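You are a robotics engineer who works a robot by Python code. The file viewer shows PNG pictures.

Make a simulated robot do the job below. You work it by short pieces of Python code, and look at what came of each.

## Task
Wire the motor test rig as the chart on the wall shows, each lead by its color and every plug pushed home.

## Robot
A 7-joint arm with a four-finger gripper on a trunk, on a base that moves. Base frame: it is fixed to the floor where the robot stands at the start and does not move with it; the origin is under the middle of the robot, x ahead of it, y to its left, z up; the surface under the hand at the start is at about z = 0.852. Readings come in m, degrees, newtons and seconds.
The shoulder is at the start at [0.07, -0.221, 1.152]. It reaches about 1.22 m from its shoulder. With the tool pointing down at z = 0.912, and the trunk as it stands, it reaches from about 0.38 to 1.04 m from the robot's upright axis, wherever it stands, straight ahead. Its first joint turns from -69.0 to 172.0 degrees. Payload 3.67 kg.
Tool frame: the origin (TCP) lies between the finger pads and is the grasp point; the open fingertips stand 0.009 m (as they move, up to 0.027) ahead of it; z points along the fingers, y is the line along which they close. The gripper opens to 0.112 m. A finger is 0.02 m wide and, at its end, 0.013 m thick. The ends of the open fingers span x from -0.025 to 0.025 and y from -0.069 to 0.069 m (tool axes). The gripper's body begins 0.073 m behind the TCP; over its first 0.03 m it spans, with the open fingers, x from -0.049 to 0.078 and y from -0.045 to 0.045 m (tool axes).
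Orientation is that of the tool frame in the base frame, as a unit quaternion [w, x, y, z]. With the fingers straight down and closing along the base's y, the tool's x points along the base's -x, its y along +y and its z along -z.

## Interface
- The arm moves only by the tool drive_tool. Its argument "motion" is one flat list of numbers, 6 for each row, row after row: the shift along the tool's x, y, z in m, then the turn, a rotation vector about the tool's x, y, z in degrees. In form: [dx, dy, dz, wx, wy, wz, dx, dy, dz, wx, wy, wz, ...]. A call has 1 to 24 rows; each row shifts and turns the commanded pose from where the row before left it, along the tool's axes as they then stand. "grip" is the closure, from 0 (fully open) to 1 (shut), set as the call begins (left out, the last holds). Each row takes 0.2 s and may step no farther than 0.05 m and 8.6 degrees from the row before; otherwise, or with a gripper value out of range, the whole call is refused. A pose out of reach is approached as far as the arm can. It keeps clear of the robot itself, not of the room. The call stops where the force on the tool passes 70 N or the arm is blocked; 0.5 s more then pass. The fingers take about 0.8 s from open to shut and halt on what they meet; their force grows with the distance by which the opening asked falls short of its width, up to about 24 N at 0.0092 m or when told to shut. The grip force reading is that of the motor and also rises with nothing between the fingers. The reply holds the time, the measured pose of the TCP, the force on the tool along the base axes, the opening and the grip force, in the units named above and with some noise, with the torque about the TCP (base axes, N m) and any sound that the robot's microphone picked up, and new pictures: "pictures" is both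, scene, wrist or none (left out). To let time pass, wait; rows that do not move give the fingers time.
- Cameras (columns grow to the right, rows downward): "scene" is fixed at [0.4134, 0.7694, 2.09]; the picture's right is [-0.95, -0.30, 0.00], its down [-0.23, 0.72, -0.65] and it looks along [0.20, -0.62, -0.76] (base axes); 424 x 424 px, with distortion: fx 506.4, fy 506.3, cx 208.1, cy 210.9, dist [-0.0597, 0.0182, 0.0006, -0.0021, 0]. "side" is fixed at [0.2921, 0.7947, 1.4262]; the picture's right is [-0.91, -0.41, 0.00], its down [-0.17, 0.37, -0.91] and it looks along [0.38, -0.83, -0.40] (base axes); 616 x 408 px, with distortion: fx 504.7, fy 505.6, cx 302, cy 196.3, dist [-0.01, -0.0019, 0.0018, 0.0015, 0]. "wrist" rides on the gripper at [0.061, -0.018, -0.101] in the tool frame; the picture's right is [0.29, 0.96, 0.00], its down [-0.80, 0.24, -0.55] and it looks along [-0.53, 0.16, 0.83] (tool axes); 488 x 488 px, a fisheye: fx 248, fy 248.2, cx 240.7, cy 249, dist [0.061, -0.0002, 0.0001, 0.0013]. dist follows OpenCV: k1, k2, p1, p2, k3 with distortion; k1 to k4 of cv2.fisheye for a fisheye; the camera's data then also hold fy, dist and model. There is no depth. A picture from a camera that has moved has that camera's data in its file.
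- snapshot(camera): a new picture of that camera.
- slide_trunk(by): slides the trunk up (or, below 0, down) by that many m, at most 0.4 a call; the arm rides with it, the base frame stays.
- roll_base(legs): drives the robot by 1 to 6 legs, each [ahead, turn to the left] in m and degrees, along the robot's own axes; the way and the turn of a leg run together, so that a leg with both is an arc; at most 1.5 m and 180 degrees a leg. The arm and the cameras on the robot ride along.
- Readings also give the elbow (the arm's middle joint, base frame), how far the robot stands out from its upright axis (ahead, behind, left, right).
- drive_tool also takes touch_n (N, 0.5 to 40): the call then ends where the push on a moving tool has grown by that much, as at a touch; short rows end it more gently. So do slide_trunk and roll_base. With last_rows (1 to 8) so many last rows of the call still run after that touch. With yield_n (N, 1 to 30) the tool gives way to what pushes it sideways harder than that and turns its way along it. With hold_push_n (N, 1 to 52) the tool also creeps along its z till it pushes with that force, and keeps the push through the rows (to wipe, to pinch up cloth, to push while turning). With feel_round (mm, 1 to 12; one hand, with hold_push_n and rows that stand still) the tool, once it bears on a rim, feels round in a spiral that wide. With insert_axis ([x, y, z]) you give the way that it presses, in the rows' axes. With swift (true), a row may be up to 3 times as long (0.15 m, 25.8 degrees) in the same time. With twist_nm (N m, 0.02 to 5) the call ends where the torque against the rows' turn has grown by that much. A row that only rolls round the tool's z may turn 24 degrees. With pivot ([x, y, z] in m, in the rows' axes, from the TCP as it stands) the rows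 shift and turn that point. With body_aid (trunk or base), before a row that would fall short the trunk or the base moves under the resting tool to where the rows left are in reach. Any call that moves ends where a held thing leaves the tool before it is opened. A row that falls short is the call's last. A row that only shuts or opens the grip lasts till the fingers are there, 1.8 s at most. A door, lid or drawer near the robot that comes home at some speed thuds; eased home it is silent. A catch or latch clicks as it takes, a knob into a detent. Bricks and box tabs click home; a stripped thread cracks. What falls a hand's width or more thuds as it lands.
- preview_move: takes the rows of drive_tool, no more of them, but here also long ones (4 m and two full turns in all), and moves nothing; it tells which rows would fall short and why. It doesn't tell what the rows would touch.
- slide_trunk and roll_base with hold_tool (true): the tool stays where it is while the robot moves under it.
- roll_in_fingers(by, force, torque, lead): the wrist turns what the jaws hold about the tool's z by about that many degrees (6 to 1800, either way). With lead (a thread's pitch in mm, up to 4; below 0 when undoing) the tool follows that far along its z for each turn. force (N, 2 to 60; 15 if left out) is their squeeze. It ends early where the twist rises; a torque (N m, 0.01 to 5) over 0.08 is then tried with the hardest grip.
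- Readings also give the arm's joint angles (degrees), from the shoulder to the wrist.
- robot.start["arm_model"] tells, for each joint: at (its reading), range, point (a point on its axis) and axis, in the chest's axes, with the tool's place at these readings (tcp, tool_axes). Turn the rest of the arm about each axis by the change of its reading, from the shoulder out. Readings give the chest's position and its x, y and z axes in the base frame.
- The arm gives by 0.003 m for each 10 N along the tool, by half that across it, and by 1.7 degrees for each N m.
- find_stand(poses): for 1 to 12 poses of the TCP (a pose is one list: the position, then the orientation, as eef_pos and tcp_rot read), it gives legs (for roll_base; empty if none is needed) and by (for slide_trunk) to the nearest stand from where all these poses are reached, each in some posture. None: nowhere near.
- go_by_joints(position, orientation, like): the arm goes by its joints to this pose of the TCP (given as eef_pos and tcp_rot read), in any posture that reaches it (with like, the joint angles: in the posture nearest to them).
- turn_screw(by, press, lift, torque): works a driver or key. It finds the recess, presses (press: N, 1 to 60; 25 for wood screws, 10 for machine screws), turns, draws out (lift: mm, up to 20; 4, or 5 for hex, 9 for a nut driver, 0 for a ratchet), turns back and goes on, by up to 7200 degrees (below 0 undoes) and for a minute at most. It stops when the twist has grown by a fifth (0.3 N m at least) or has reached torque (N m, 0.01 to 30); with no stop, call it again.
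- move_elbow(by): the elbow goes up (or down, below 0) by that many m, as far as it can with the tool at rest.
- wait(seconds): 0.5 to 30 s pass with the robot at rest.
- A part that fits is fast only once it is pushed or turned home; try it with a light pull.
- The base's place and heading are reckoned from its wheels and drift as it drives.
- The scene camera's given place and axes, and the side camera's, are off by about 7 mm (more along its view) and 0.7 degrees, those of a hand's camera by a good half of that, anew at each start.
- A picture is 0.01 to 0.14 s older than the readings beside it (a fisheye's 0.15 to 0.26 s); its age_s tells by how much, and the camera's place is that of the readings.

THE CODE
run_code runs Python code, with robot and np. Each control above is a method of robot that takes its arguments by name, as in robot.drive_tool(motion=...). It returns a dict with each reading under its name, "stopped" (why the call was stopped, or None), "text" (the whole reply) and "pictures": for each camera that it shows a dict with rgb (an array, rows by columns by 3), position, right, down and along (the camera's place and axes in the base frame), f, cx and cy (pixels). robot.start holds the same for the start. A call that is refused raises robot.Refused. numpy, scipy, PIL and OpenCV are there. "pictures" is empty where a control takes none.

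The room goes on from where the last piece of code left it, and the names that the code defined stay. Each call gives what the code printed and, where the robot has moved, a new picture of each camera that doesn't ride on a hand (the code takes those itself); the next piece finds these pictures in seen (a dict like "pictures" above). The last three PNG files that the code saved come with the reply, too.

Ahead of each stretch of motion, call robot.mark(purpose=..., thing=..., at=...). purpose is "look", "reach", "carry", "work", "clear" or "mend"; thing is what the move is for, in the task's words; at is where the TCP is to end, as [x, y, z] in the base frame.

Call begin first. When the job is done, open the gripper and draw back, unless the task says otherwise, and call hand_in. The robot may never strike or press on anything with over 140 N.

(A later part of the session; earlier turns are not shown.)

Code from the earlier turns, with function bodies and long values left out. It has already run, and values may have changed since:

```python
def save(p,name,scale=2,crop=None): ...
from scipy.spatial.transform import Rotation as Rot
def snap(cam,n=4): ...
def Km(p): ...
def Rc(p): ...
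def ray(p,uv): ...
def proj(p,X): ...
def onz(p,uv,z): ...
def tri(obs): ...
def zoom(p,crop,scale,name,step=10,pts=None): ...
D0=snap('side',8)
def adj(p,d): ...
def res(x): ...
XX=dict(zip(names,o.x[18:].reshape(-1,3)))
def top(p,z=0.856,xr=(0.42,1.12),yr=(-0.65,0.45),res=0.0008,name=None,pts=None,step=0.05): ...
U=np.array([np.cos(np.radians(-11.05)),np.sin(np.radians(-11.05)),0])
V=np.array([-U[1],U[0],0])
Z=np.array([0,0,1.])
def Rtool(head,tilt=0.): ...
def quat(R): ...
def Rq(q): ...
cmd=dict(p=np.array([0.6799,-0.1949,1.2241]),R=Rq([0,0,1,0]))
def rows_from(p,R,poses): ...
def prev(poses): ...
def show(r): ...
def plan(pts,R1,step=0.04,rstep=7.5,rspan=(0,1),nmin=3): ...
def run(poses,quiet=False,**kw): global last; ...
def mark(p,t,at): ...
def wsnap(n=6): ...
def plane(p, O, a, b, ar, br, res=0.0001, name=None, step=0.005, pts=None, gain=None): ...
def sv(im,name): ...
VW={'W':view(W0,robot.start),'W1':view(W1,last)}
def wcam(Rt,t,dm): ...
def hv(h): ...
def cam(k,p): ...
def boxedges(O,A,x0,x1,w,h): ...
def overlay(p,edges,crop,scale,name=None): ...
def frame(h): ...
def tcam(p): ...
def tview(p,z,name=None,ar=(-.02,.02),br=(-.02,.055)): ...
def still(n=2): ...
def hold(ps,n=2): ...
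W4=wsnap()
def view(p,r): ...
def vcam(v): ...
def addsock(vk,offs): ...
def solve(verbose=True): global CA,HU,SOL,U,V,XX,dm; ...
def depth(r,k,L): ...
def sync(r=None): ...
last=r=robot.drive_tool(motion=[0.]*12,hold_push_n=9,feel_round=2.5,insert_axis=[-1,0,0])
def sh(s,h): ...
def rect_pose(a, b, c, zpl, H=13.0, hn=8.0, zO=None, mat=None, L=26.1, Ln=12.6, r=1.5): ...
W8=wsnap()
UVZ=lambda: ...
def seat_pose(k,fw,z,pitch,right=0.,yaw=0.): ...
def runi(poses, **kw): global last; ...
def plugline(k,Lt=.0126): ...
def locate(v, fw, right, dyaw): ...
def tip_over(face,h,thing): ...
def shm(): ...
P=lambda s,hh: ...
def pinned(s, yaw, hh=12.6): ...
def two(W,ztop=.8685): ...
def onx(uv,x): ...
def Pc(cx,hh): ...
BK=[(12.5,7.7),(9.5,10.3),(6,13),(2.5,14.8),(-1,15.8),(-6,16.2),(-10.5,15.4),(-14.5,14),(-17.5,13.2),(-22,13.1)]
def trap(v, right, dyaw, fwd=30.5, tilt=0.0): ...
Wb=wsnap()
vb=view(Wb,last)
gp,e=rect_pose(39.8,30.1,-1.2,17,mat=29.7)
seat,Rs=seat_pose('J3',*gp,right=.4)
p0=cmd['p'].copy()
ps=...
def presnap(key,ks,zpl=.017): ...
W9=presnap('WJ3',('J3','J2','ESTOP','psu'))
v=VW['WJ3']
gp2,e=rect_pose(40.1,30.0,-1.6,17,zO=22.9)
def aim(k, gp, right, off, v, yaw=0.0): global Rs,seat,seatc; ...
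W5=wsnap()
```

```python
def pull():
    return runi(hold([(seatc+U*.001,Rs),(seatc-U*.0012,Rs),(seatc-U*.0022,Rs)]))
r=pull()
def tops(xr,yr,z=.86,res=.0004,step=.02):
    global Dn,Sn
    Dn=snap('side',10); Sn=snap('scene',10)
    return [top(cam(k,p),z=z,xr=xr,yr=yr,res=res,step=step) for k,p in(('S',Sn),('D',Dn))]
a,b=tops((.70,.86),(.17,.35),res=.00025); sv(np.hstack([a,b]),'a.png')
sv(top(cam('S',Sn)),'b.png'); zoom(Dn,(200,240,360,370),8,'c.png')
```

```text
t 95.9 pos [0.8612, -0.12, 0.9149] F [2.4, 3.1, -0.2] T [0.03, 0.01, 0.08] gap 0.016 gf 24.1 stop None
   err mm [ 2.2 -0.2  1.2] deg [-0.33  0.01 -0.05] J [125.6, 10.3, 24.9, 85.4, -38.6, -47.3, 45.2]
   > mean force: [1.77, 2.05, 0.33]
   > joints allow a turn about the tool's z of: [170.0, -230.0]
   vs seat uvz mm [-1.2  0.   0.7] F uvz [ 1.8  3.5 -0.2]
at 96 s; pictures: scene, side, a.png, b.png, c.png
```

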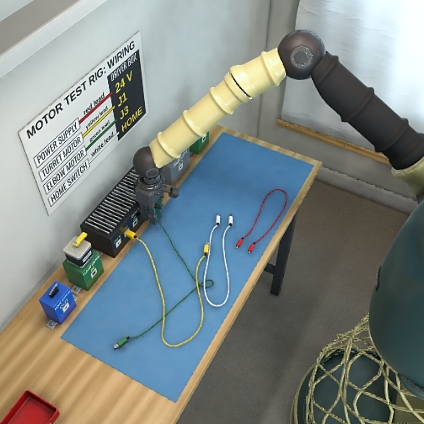

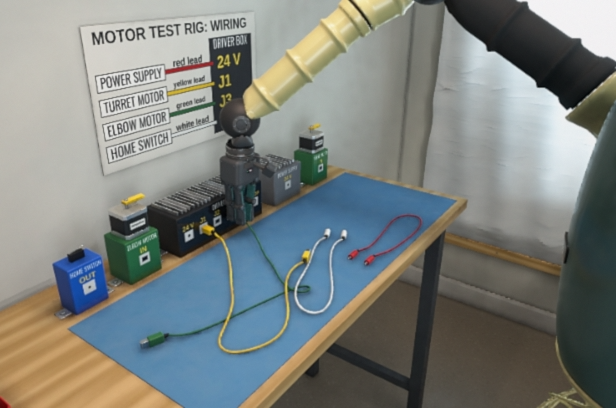

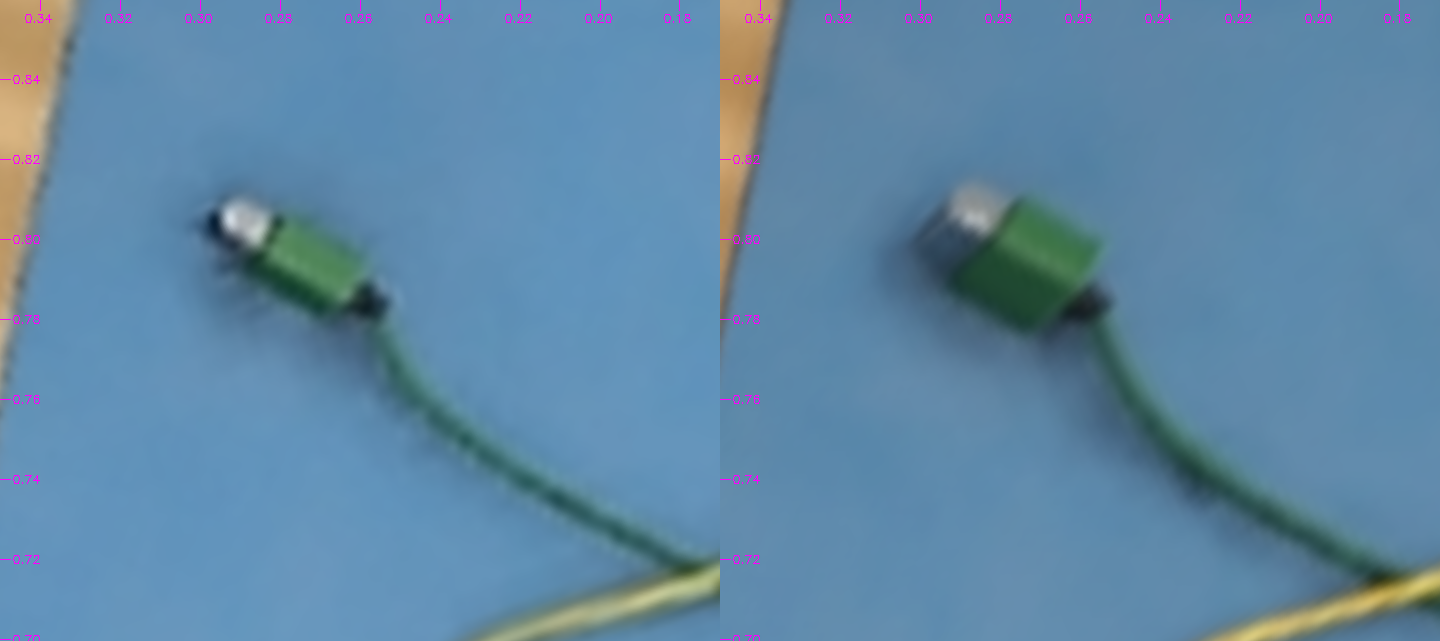

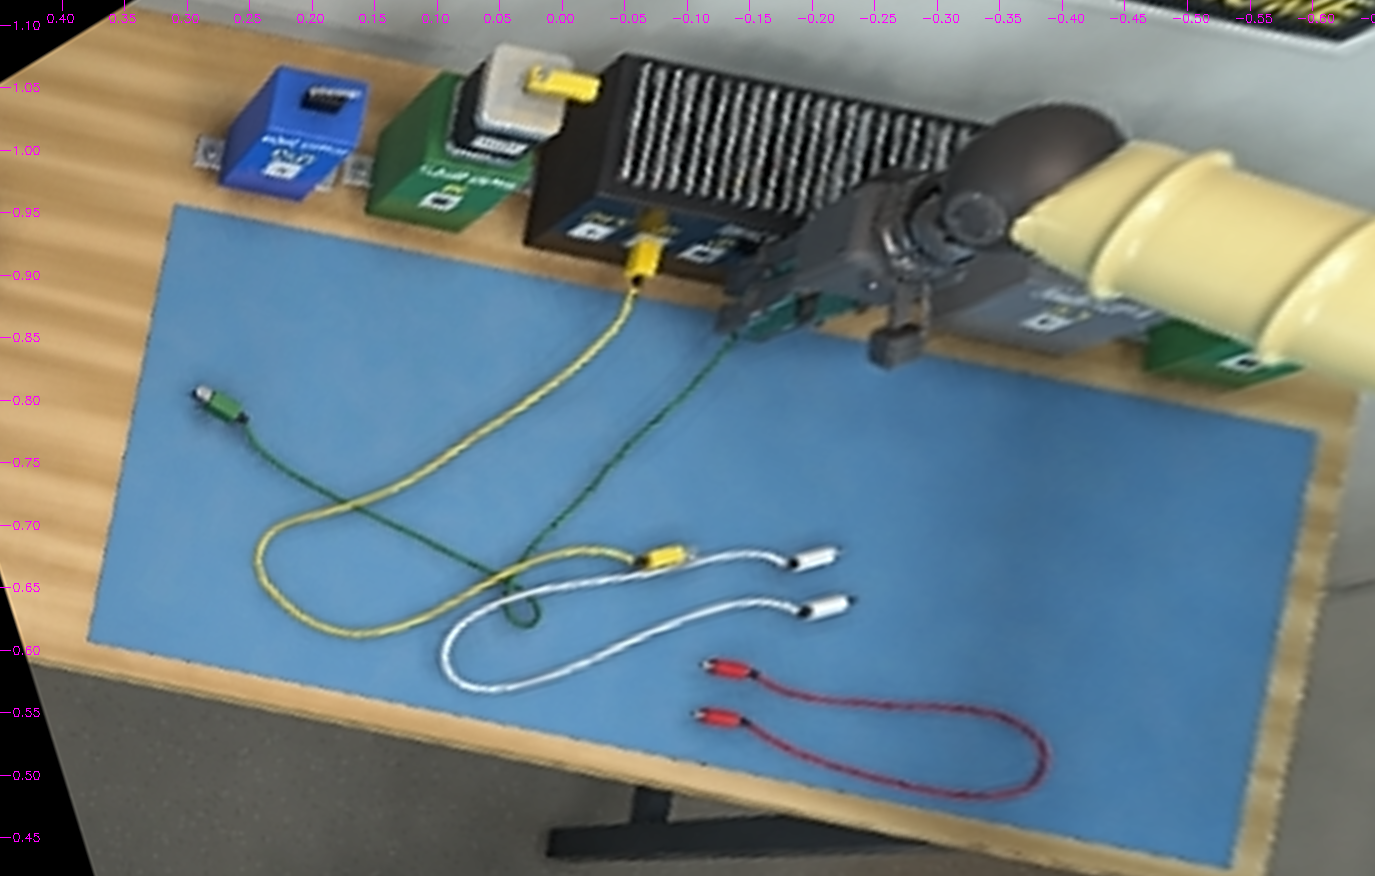

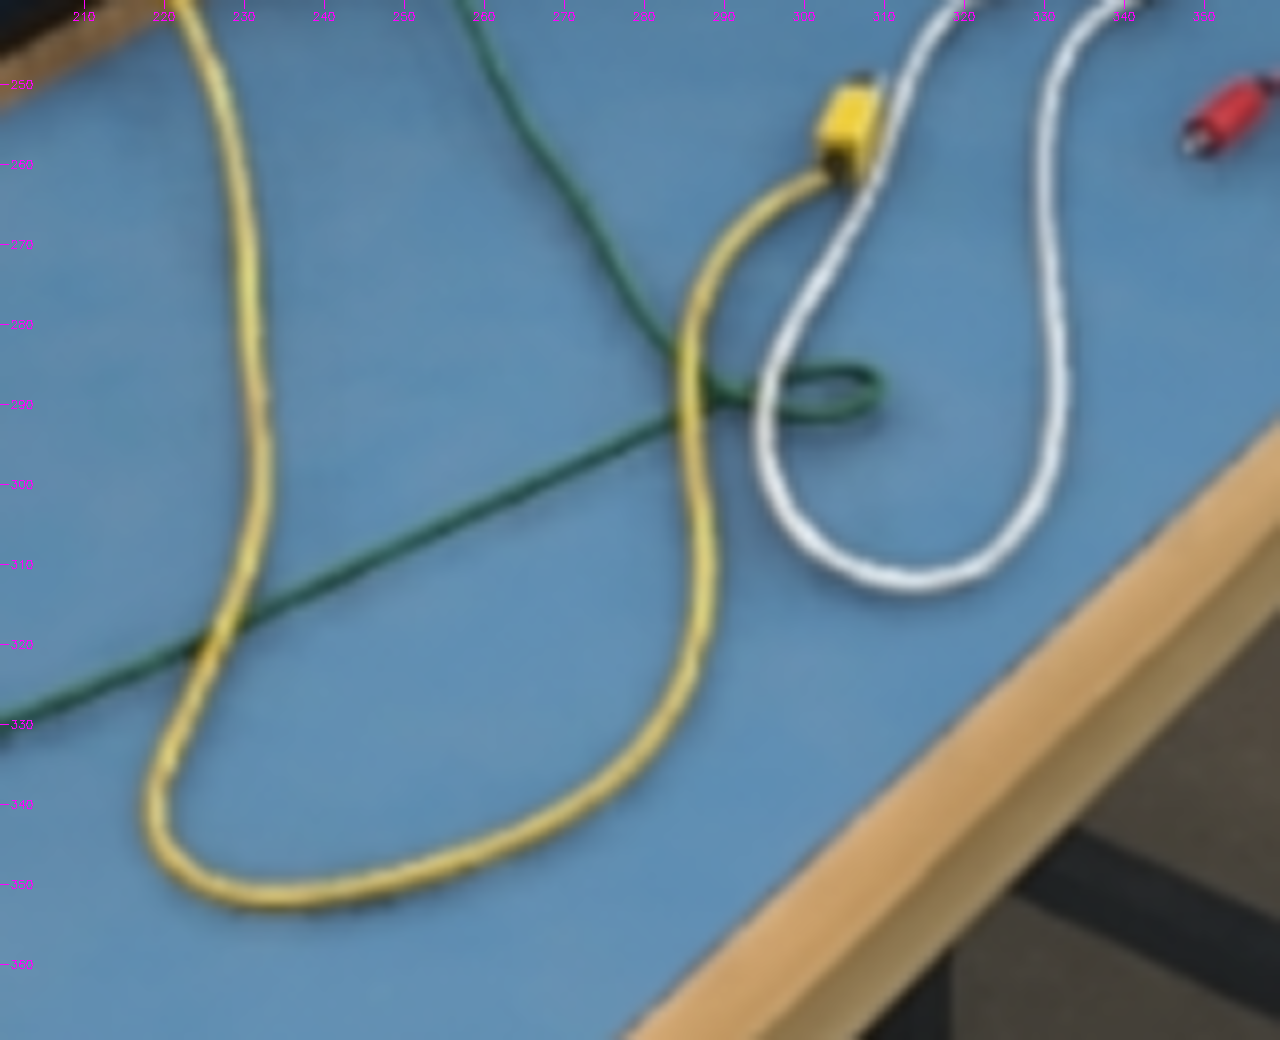

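```python
c4=cam('W4',W4); u0=XX['elbow']@U
def onu(c,uv,u): d=ray(c,uv)[0]; return c['position']+d*(u-c['position']@U)/(d@U)
def rel(X,k='elbow'): return ((X-XX[k])@UVZ()*1000).round(1)
B=onu(c4,(437,381),u0); print('box corner',rel(B),rel(onu(c4,(397,307),u0)))
M=onz(c4,(423.5,387.5),B[2])[0]; print('motor base',rel(M)); print('motor top',rel(onu(c4,(446.5,444),M@U)))
# gripper outline from the side camera at the start
cd=cam('D',D0); tcp=np.array([.6799,-.1949,1.2241])
def ony(c,uv,y): d=ray(c,uv)[0]; return ((c['position']+d*(y-c['position'][1])/d[1]-tcp)*1000).round(1)
for y in(0,.02,.03): print('module low corner',y,ony(cd,(304,34),tcp[1]+y),'top',ony(cd,(304,16),tcp[1]+y))
print('housing low corner',ony(cd,(309.5,36),tcp[1]+.04),ony(cd,(310,42),tcp[1]+.03))
```

```text
box corner [-0.  36.6 49. ] [ -0.   35.5 -41.2]
motor base [10.3 28.7 49. ]
motor top [ 10.3  28.3 101.1]
module low corner 0 [53.1  0.  81.7] top [ 53.3   0.  116.6]
module low corner 0.02 [44.2 20.  84. ] top [ 44.4  20.  118.2]
module low corner 0.03 [39.7 30.  85.1] top [ 39.9  30.  119. ]
housing low corner [23.4 40.  83.1] [26.5 30.  70.5]
at 96 s; pictures: none, as the robot has not moved
```

```python
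face,h=plugline('G1'); f=hv(h); l=np.cross(Z,f); O=np.r_[face[:2],.8685]
ims=[plane(c,O,-l,f,(-.02,.02),(-.045,.025)) for c in(vcam(vb),cam('D',D0),cam('D',Dn))]
sv(np.hstack(ims),'a.png'); print(face,h)
```

```text
[0.799  0.2846 0.8602] 57.843107381921484
at 96 s; pictures: a.png
```

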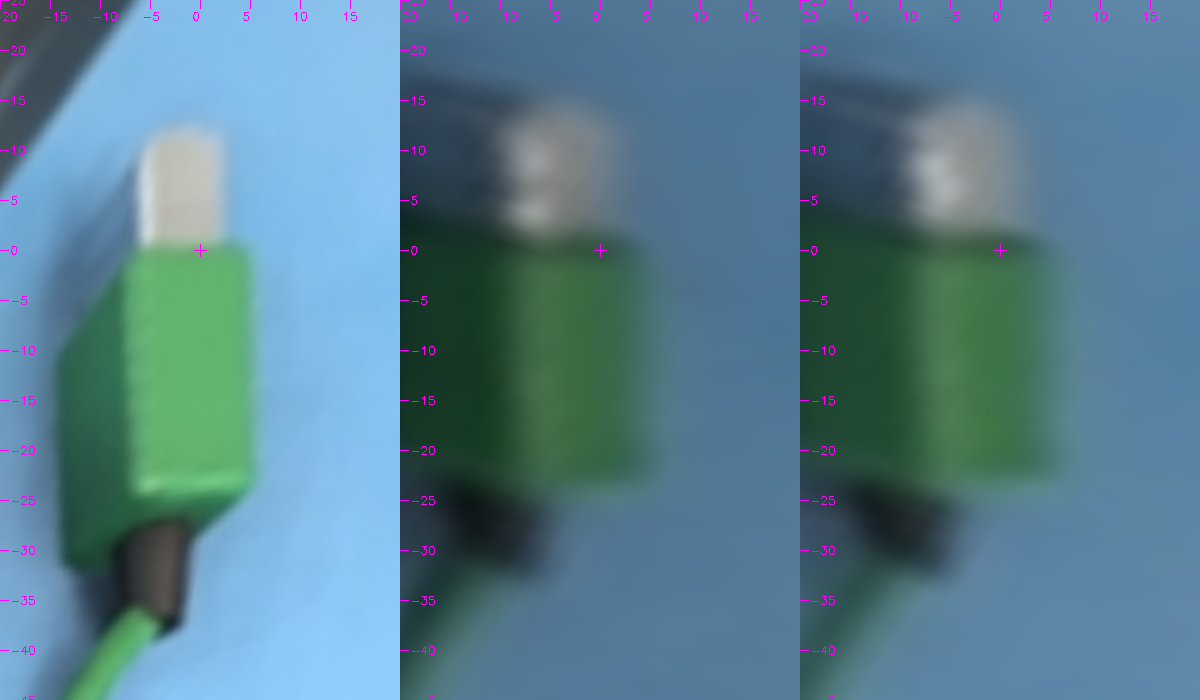

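```python
face=face+f*.0012+l*.0004; h=59.3; f=hv(h); l=np.cross(Z,f); R=Rtool(h); o=face-f*.0305; o[2]=.8525+.0268
oc=o-np.array([-.0005,.001,-.0009]); GT=19.5
mark('clear','green plug in J3',cmd['p']+Z*.035-U*.01)
r=run(still(1),grip=0.76,quiet=True)
mark('reach','green lead, second plug',Pc(16,7.5))
p0=cmd['p'].copy()
ps=plan([p0+Z*.035-U*.008,p0+Z*.055-U*.035+V*.07,Pc(18,65)-V*.04,Pc(16.5,25),Pc(16,7.5)],R,rspan=(.12,.85)); print(len(ps))
r=run(ps[:4],quiet=True); r=run(ps[4:],grip=0.826); print(shm())
e=np.array(r['eef_pos'])-Pc(16,7.5)-(o-oc); oc=oc-e*.6
mark('work','green plug, roll it flat and trap it',Pc(-22,13.1))
r=run(hold([(Pc(*a),R) for a in BK])); print(shm())
Wb=wsnap(); vb=view(Wb,last); sv(two(Wb,.8655),'a.png')
```

```text
17
t 100.9 pos [0.813, 0.2424, 0.8882] F [-0.1, 0.3, -0.4] T [-0.01, 0.01, 0.02] gap 0.0193 gf 0.1 stop None
   err mm [1.1 0.3 0.5] deg [-0.57  0.07 -0.22] J [111.6, -10.3, 47.2, 65.8, -46.5, -62.3, -2.8]
   > joints allow a turn about the tool's z of: [130.0, -170.0]
[  0.2 -34.    8.9]
t 103.6 pos [0.7803, 0.2635, 0.8928] F [1.2, 0.0, 2.0] T [0.0, 0.02, -0.06] gap 0.0188 gf 0.0 stop None
   err mm [2.  1.5 0.3] deg [-0.47  0.13 -0.48] J [113.9, -11.5, 47.4, 69.9, -45.7, -60.4, 0.7]
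   > mean force: [0.79, -0.59, 2.39]
   > joints allow a turn about the tool's z of: [110.0, -180.0]
[ 1.6  4.9 13.5]
at 104 s; pictures: scene, side, a.png
```

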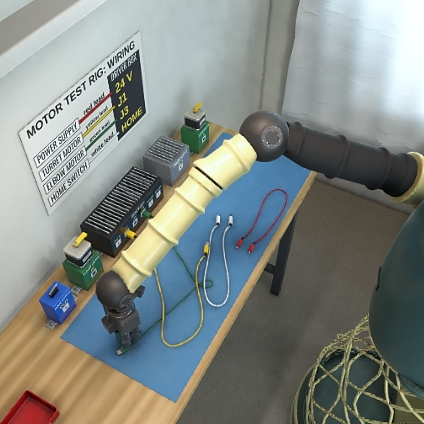

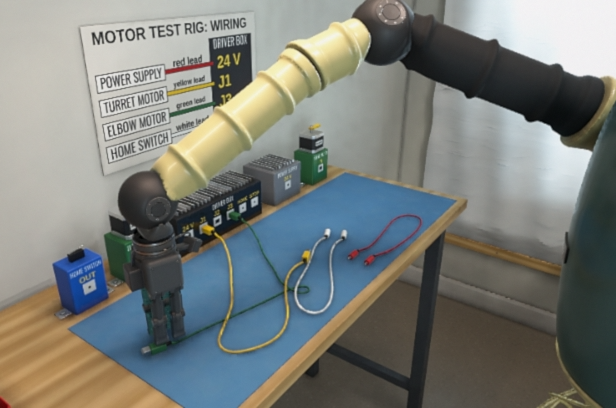

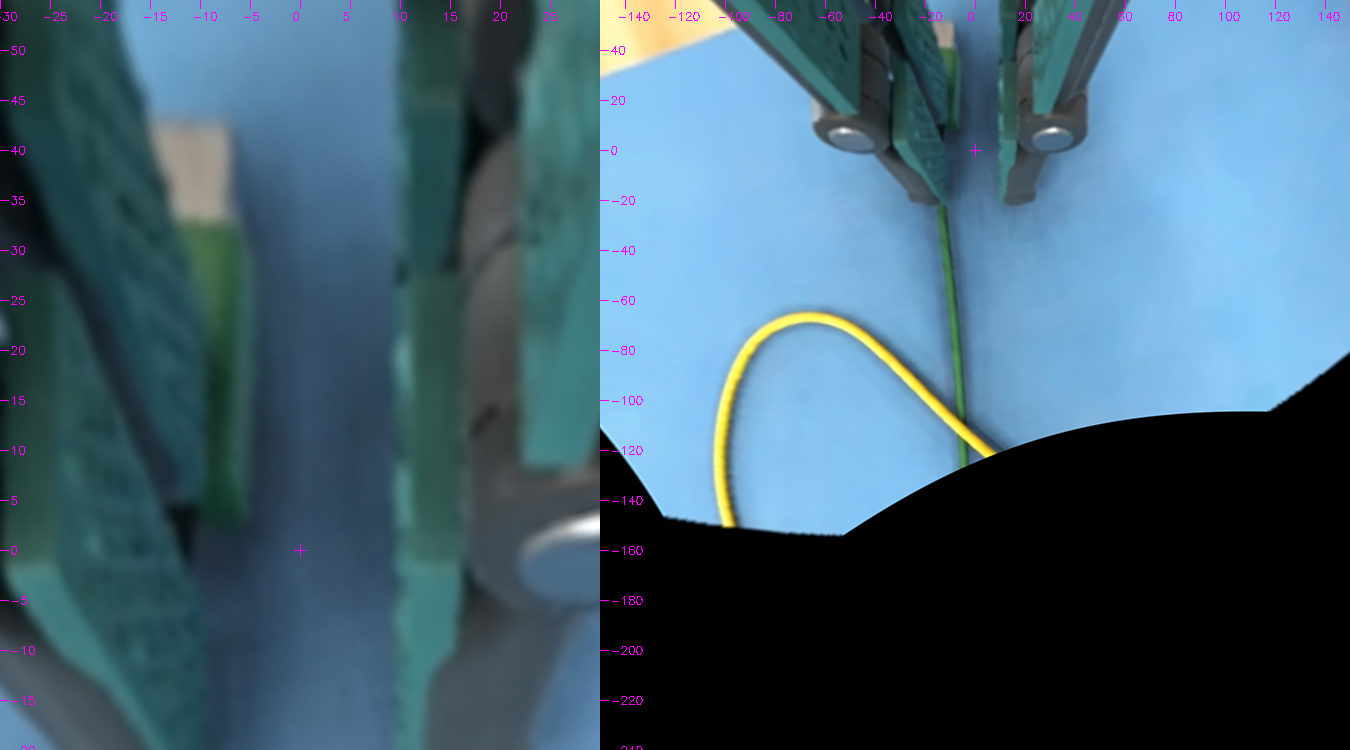

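```python
def trap(v,right,dyaw,fwd=30.5,tilt=0.,dz=0.):
    Rv=v['R']; f0=-Rv[:,0]; h0=np.degrees(np.arctan2(f0[1],f0[0])); c=v['t']+Rv@np.array([-16,-right,26.8])/1000; c[2]=.8525
    c=c-(np.array(last['eef_pos'])-cmd['p'])*.6+hv(h0)*(fwd-30.5)/1000
    f1=hv(h0+dyaw); r1=-np.cross(Z,f1); out=[]; x0=-right-GT/2
    for side,x,hh,lam,k,kt in[(1,x0*.65-2,13.6+dz,6,.35,0),(1,x0*.3-4,13.4+dz,12,.7,0),(1,-6.5,13.3+dz,15,1,0),(1,-9.5,13.2+dz,15,1,0),(1,-12,13+dz,15,1,0),(-1,6.5,7.2,10,1,.3),(-1,6.5,5.2,5,1,.7),(-1,7,2.8+tilt*.5,0,1,1)]:
        hh0=h0+dyaw*k; Rr=Rot.from_rotvec(hv(hh0)*np.radians(lam)).as_matrix()@Rtool(hh0,tilt*kt)
        out.append((c+r1*x/1000+Z*hh/1000-Rr@np.array([-16,side*GT/2,26.8])/1000,Rr))
    return out
ps=trap(vb,-14.3,0,fwd=33,tilt=2.5,dz=.6)
r=run(hold(ps),touch_n=9)
Wb=wsnap(); vb=view(Wb,last); sv(two(Wb,.8655),'a.png')
```

```text
t 105.9 pos [0.7696, 0.2744, 0.8889] F [-0.7, -1.1, 0.9] T [0.04, -0.07, -0.01] gap 0.0195 gf 0.1 stop stopped in row 9: the force on the tool changed by as much as was asked; the commanded pose now lies on the row's line, as far along as the tool got
   err mm [4.5 2.3 6.5] deg [1.95 4.78 0.28] J [112.3, -9.7, 49.6, 70.5, -43.4, -59.0, -1.0]
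   > joints allow a turn about the tool's z of: [120.0, -180.0]
   > stopped in row 9: the force on the tool changed by as much as was asked; the commanded pose now lies on the row's line, as far along as the tool got
at 106 s; pictures: scene, side, a.png
```

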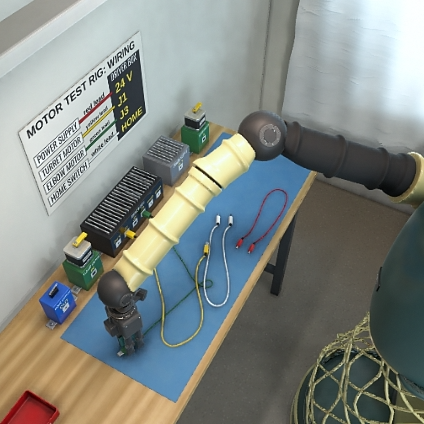

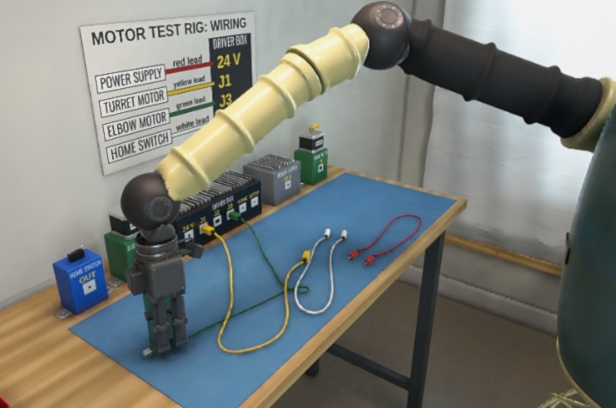

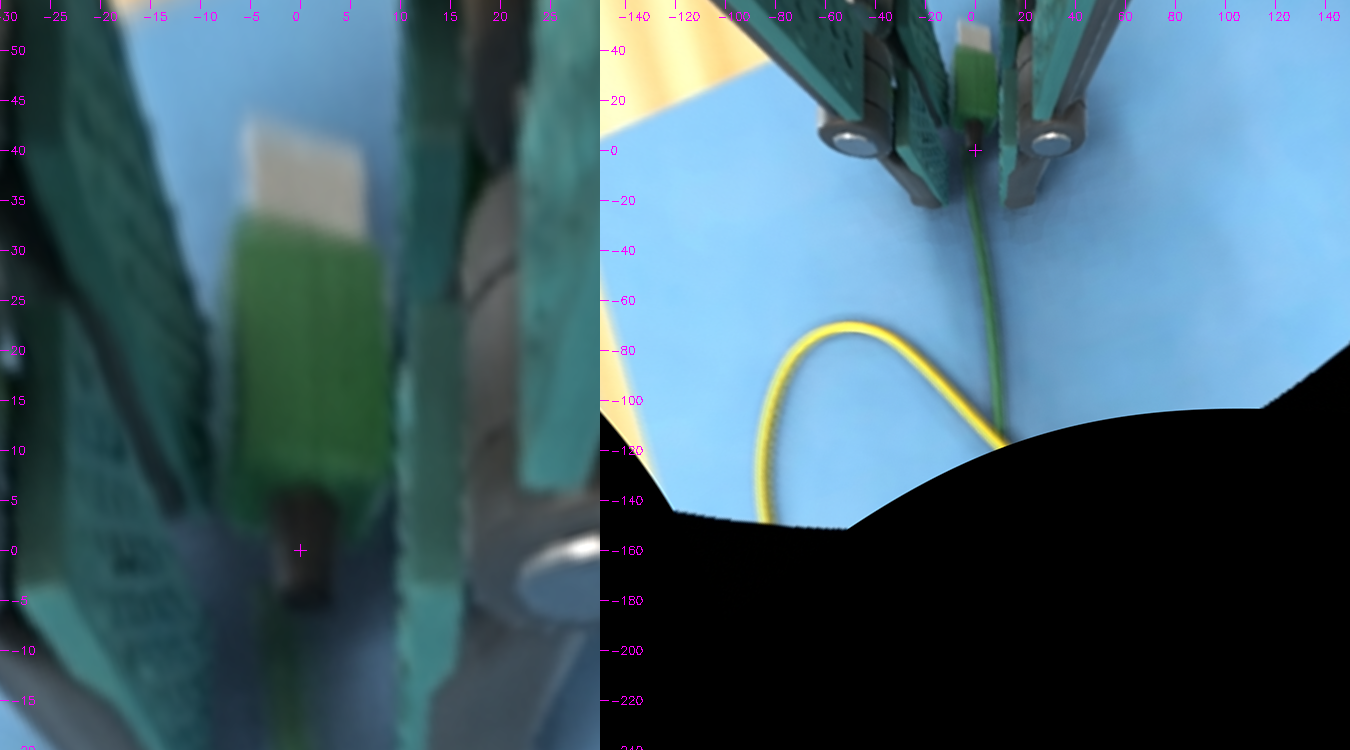

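```python
def settle(v,shift,dy=0.,tilt=0.,fwd=0.,hend=3.):
    Rv=v['R']; f0=-Rv[:,0]; h0=np.degrees(np.arctan2(f0[1],f0[0])); g0=last['finger_gap']*1000
    c=v['t']+Rv@np.array([-16,-g0/2,26.8])/1000; hh0=(c[2]-.8525)*1000; c[2]=.8525; lam0=np.degrees(np.arcsin(Rv[2,1])); t0=np.degrees(np.arcsin(f0[2]))
    print('heading',h0,'lean',lam0,'tilt',t0,'tip h',hh0)
    f1=hv(h0+dy); r1=-np.cross(Z,f1); ps=[]; he=hend+tilt*.5
    for kx,kh in[(.45,.1),(.85,.35),(1,.7),(1,1)]:
        Rr=Rot.from_rotvec(hv(h0+dy*kx)*np.radians(lam0*(1-kh))).as_matrix()@Rtool(h0+dy*kx,t0+(tilt-t0)*kh)
        ps.append((c-r1*shift*kx/1000+f1*fwd*kh/1000+Z*(hh0+(he-hh0)*kh)/1000-Rr@np.array([-16,-11.2,26.8])/1000,Rr))
    return ps
r=run(hold(settle(vb,5.3,tilt=2.5,fwd=.5)),touch_n=9,grip=0.80)
Wb=wsnap(); vb=view(Wb,last); sv(two(Wb,.8655),'a.png')
```

```text
heading 58.945651695885466 lean 5.048660840542761 tilt 1.6669698404810034 tip h 9.071060796337793
t 108.1 pos [0.7601, 0.2772, 0.8803] F [-0.1, 0.4, -0.6] T [0.0, 0.0, -0.01] gap 0.0218 gf 0.1 stop None
   err mm [-1.3 -1.9 -2.5] deg [-0.2   0.41  0.14] J [114.7, -11.9, 47.1, 73.4, -45.8, -55.4, 2.9]
   > mean force: [0.26, 0.05, -0.04]
   > joints allow a turn about the tool's z of: [90.0, -180.0]
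at 108 s; pictures: scene, side, a.png
```

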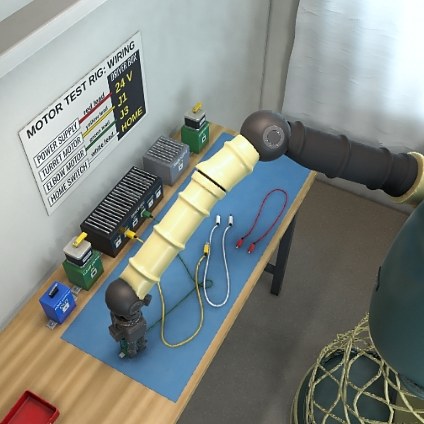

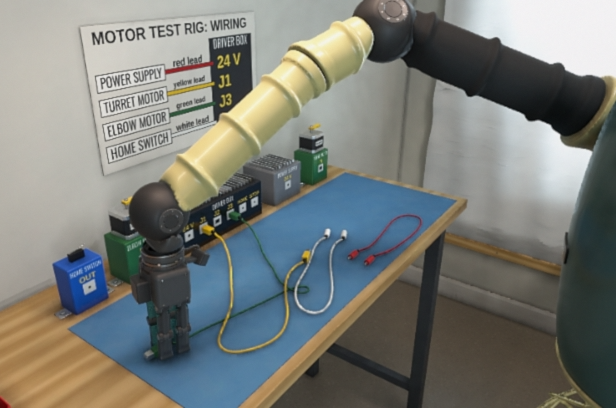

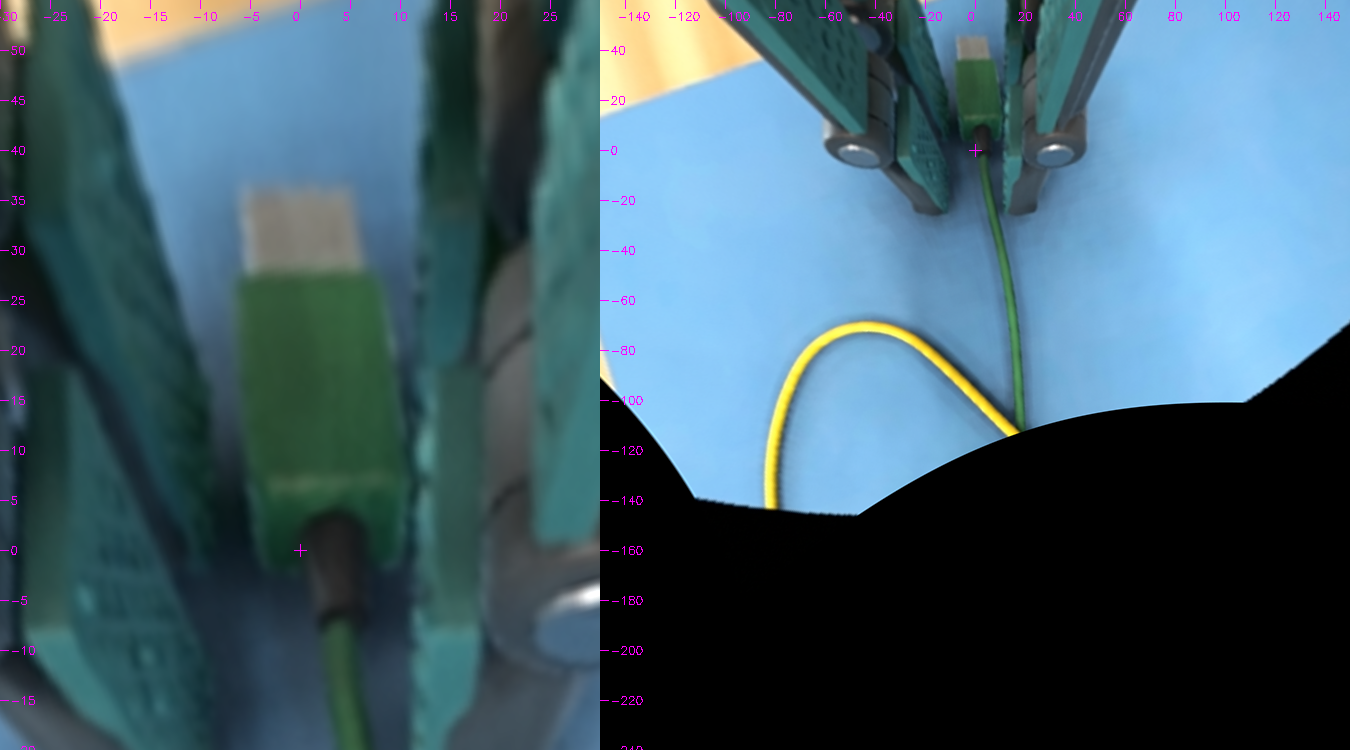

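```python
mark('reach','green plug, now flat',cmd['p'])
r=run(still(1),grip=1.0,quiet=True); r=run(still(2))
Wb=wsnap(); vb=view(Wb,last); sv(np.hstack([tview(Wb,.017,ar=(-.03,.03)),tview(W9,.017,ar=(-.03,.03))]),'a.png')
print(np.degrees(np.arcsin(-vb['R'][2,0])))
```

```text
t 109.2 pos [0.7604, 0.277, 0.8801] F [-0.1, -0.3, 1.1] T [-0.03, -0.04, 0.03] gap 0.0165 gf 23.3 stop None
   err mm [-1.  -2.1 -2.7] deg [-0.2   0.41  0.14] J [114.7, -11.9, 47.1, 73.4, -45.8, -55.4, 2.9]
   > mean force: [0.04, -0.18, 0.46]
   > joints allow a turn about the tool's z of: [90.0, -180.0]
2.209049581356679
at 109 s; pictures: scene, side, a.png
```

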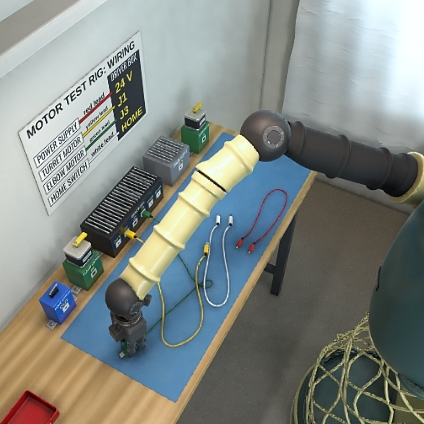

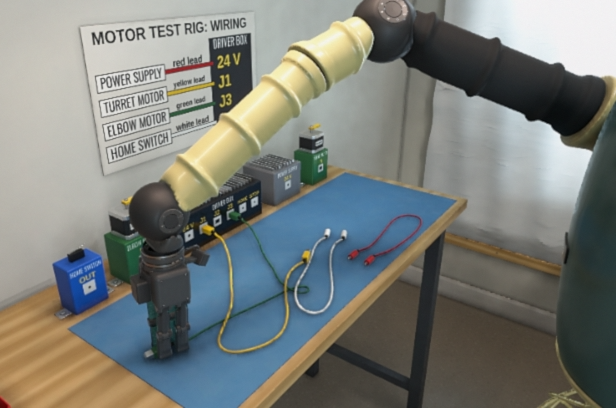

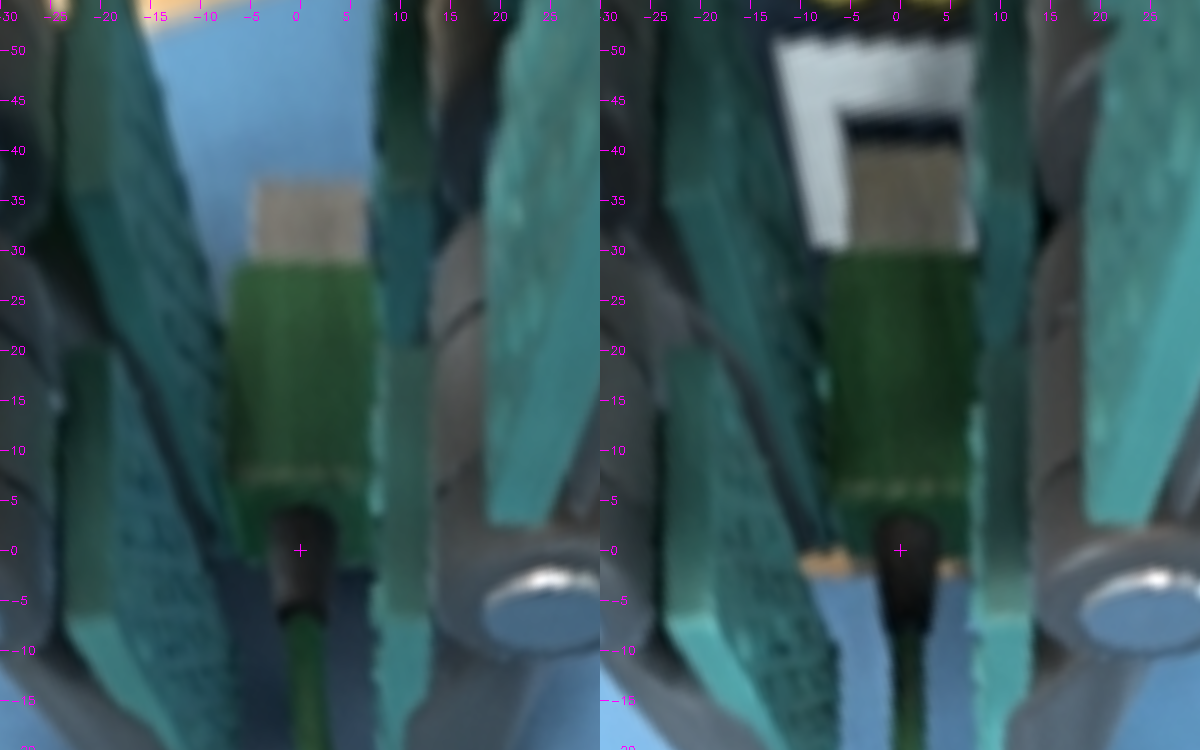

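```python
gp,e=rect_pose(37.0,28.8,-1.5,17,mat=28.8); print(gp,e)
cmd['p']=cmd['p']+np.array([-.001,-.0018,-.0022])
seat,Rs=seat_pose('elbow',gp[0],gp[1]-.3,gp[2]+1,right=.6)
mark('carry','green lead into the elbow motor',seat)
p0=cmd['p'].copy()
ps=plan([p0+[.01,-.008,.028],[.815,.19,.925],seat-U*.05+V*.012+Z*.005,seat-U*.021],Rs,step=.03,rspan=(.05,.8))
print(len(ps),robot.preview_move(motion=rows_from(cmd['p'],cmd['R'],ps[:24]))['text'])
r=run(hold(ps))
W9=presnap('WEL',('elbow','home_sw','24V','J1'))
```

```text
[ 27.69  22.29 -12.55] [-0.1   0.38 -0.28  0.09]
16 every row is in reach
t 113.2 pos [0.8898, 0.1295, 0.9123] F [0.8, 0.4, -0.2] T [0.03, 0.0, 0.01] gap 0.0161 gf 23.5 stop None
   err mm [-0.7 -0.4  1.4] deg [-0.1   0.14 -0.23] J [121.2, -11.1, 28.3, 71.1, -35.4, -46.9, 57.8]
   > mean force: [0.36, 0.37, -0.1]
   > joints allow a turn about the tool's z of: [80.0, -240.0]
at 113 s; pictures: scene, side, a.png
```

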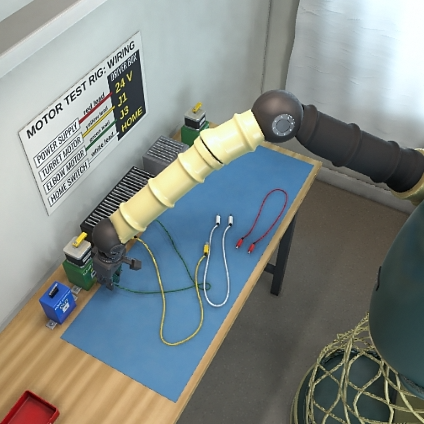

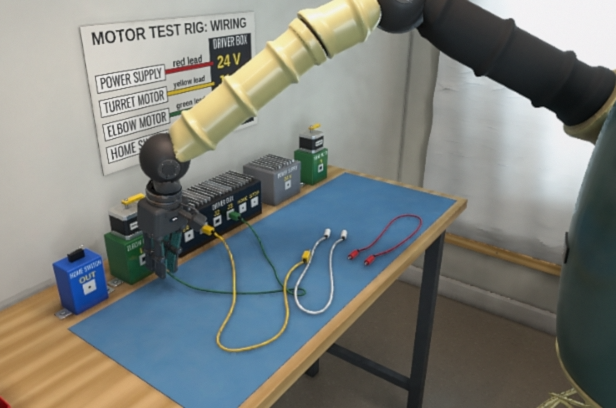

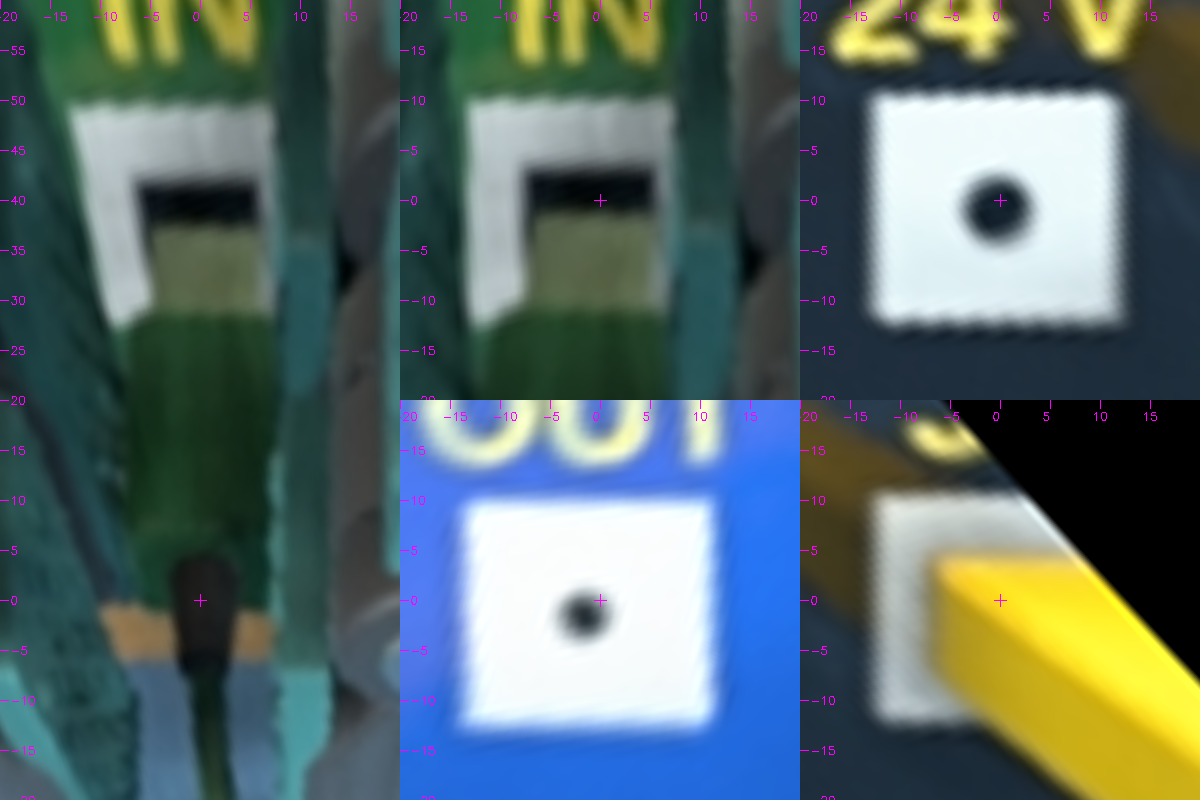

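```python
v=VW['WEL']; gp2,e=rect_pose(37.3,29.0,-1.3,17,zO=22.0); print(gp2,e)
aim('elbow',gp2,.6,(-1.0,-.8),v)
mark('work','green plug into the elbow motor',seat)
INS=[.017,.015,.0135,.012,.0105,.009,.0075,.006,.0045,.003,.0015,0,-.001,-.002,-.003,-.004]
r=runi([(seatc-U*d,Rs) for d in INS],touch_n=18)
W5=wsnap(); a=tview(W5,.017)
if 'snap' in r['text']:
    r=runi(hold([(seatc+U*.001,Rs),(seatc-U*.0015,Rs),(seatc-U*.0028,Rs)]))
W5=wsnap(); sv(np.hstack([a,tview(W5,.017),zoom(W5,(150,190,300,340),5,None)]),'a.png')
```

```text
[ 27.81  22.13 -12.54] [-0.15  0.43 -0.28  0.09]
track err uvz [-0.2 -0.5  1.4]
t 116.6 pos [0.9089, 0.1261, 0.9112] F [-16.5, 1.0, 1.2] T [0.06, 0.43, -0.1] gap 0.0161 gf 23.7 stop None
   err mm [-6.1 -0.3  2.5] deg [-0.13  1.25 -0.14] J [119.2, -11.3, 28.0, 66.9, -34.9, -49.0, 55.8]
   > joints allow a turn about the tool's z of: [90.0, -240.0]
   > heard: snap
   vs seat uvz mm [-1.8 -1.1  1.5] F uvz [-16.4  -2.2   1.2]
t 117.7 pos [0.9087, 0.1261, 0.9107] F [-1.7, -0.4, 2.3] T [0.0, 0.1, 0.02] gap 0.0161 gf 23.9 stop None
   err mm [ 0.4 -1.7  2. ] deg [-0.19  0.56 -0.25] J [119.6, -11.5, 27.7, 67.7, -35.2, -48.0, 56.4]
   > mean force: [-1.34, 0.18, 2.04]
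   > joints allow a turn about the tool's z of: [80.0, -240.0]
   vs seat uvz mm [-2.  -1.2  1. ] F uvz [-1.6 -0.7  2.3]
at 118 s; pictures: scene, side, a.png
```

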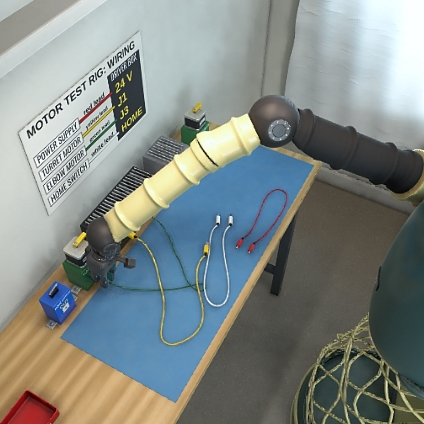

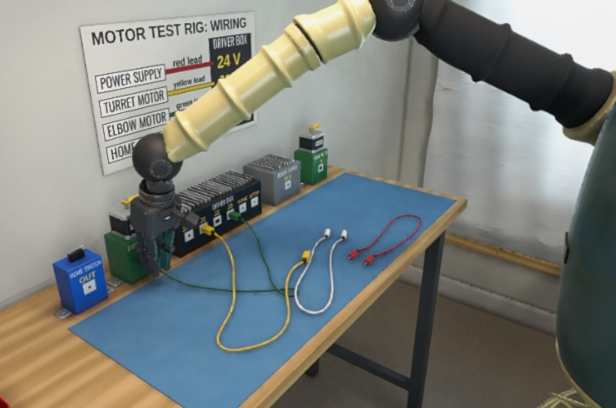

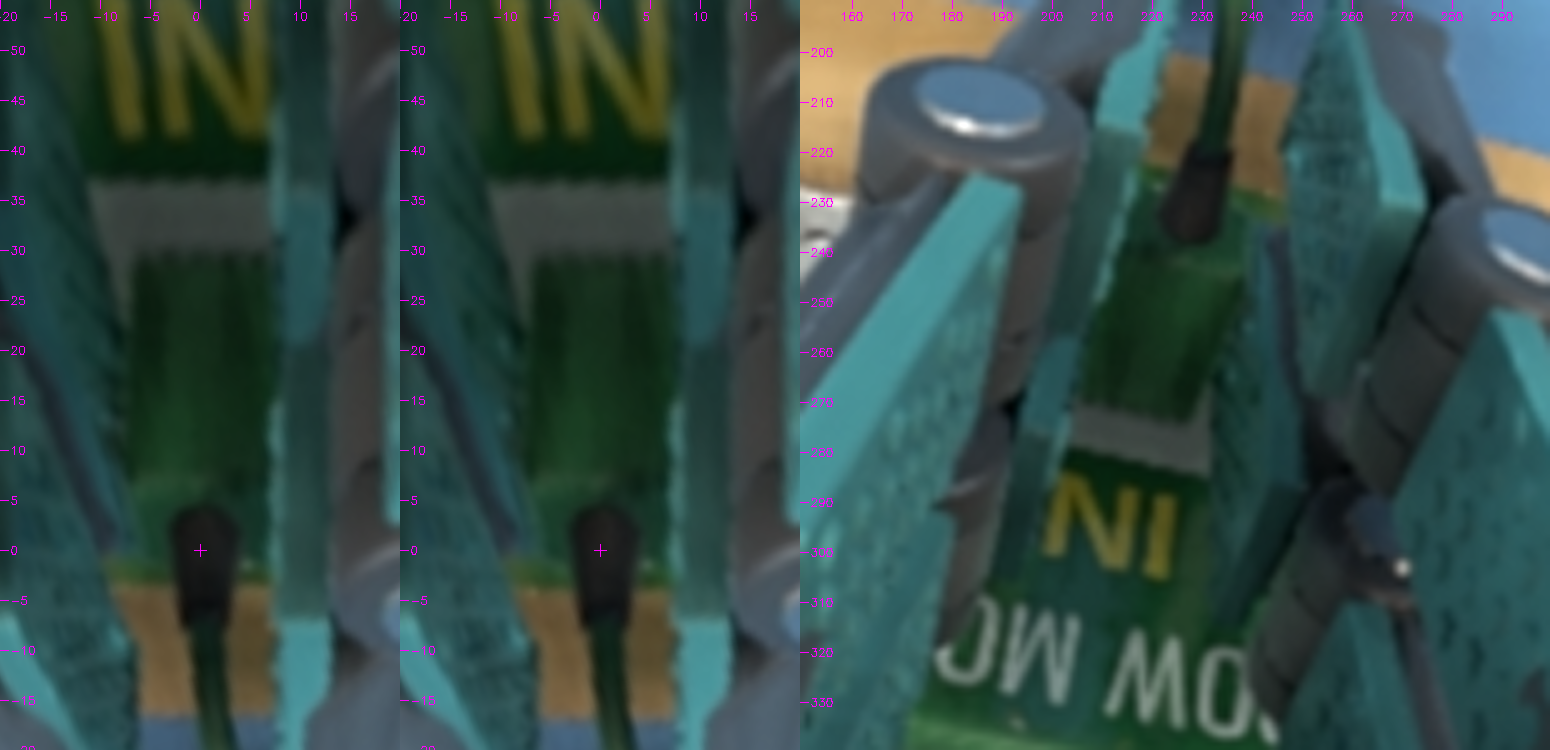

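```python
r=runi(hold([(seatc-U*.0046,Rs)]))
W5=wsnap(); b=tview(W5,.017)
a1,b1=tops((.60,.76),(-.20,.0),res=.00025); sv(np.hstack([a1,b1]),'b.png'); sv(np.hstack([a,b]),'a.png')
sv(top(cam('S',Sn)),'c.png')
```

```text
t 118.4 pos [0.9083, 0.1275, 0.9101] F [6.5, 0.6, 0.9] T [-0.03, -0.04, 0.12] gap 0.0161 gf 23.8 stop None
   err mm [ 1.7 -0.6  1.4] deg [-0.23  0.34 -0.02] J [119.8, -11.6, 27.6, 68.0, -35.2, -47.7, 56.5]
   > mean force: [6.16, 0.48, 0.79]
   > joints allow a turn about the tool's z of: [80.0, -240.0]
   vs seat uvz mm [-2.7  0.1  0.4] F uvz [6.3 1.9 0.9]
at 118 s; pictures: scene, side, b.png, a.png, c.png
```

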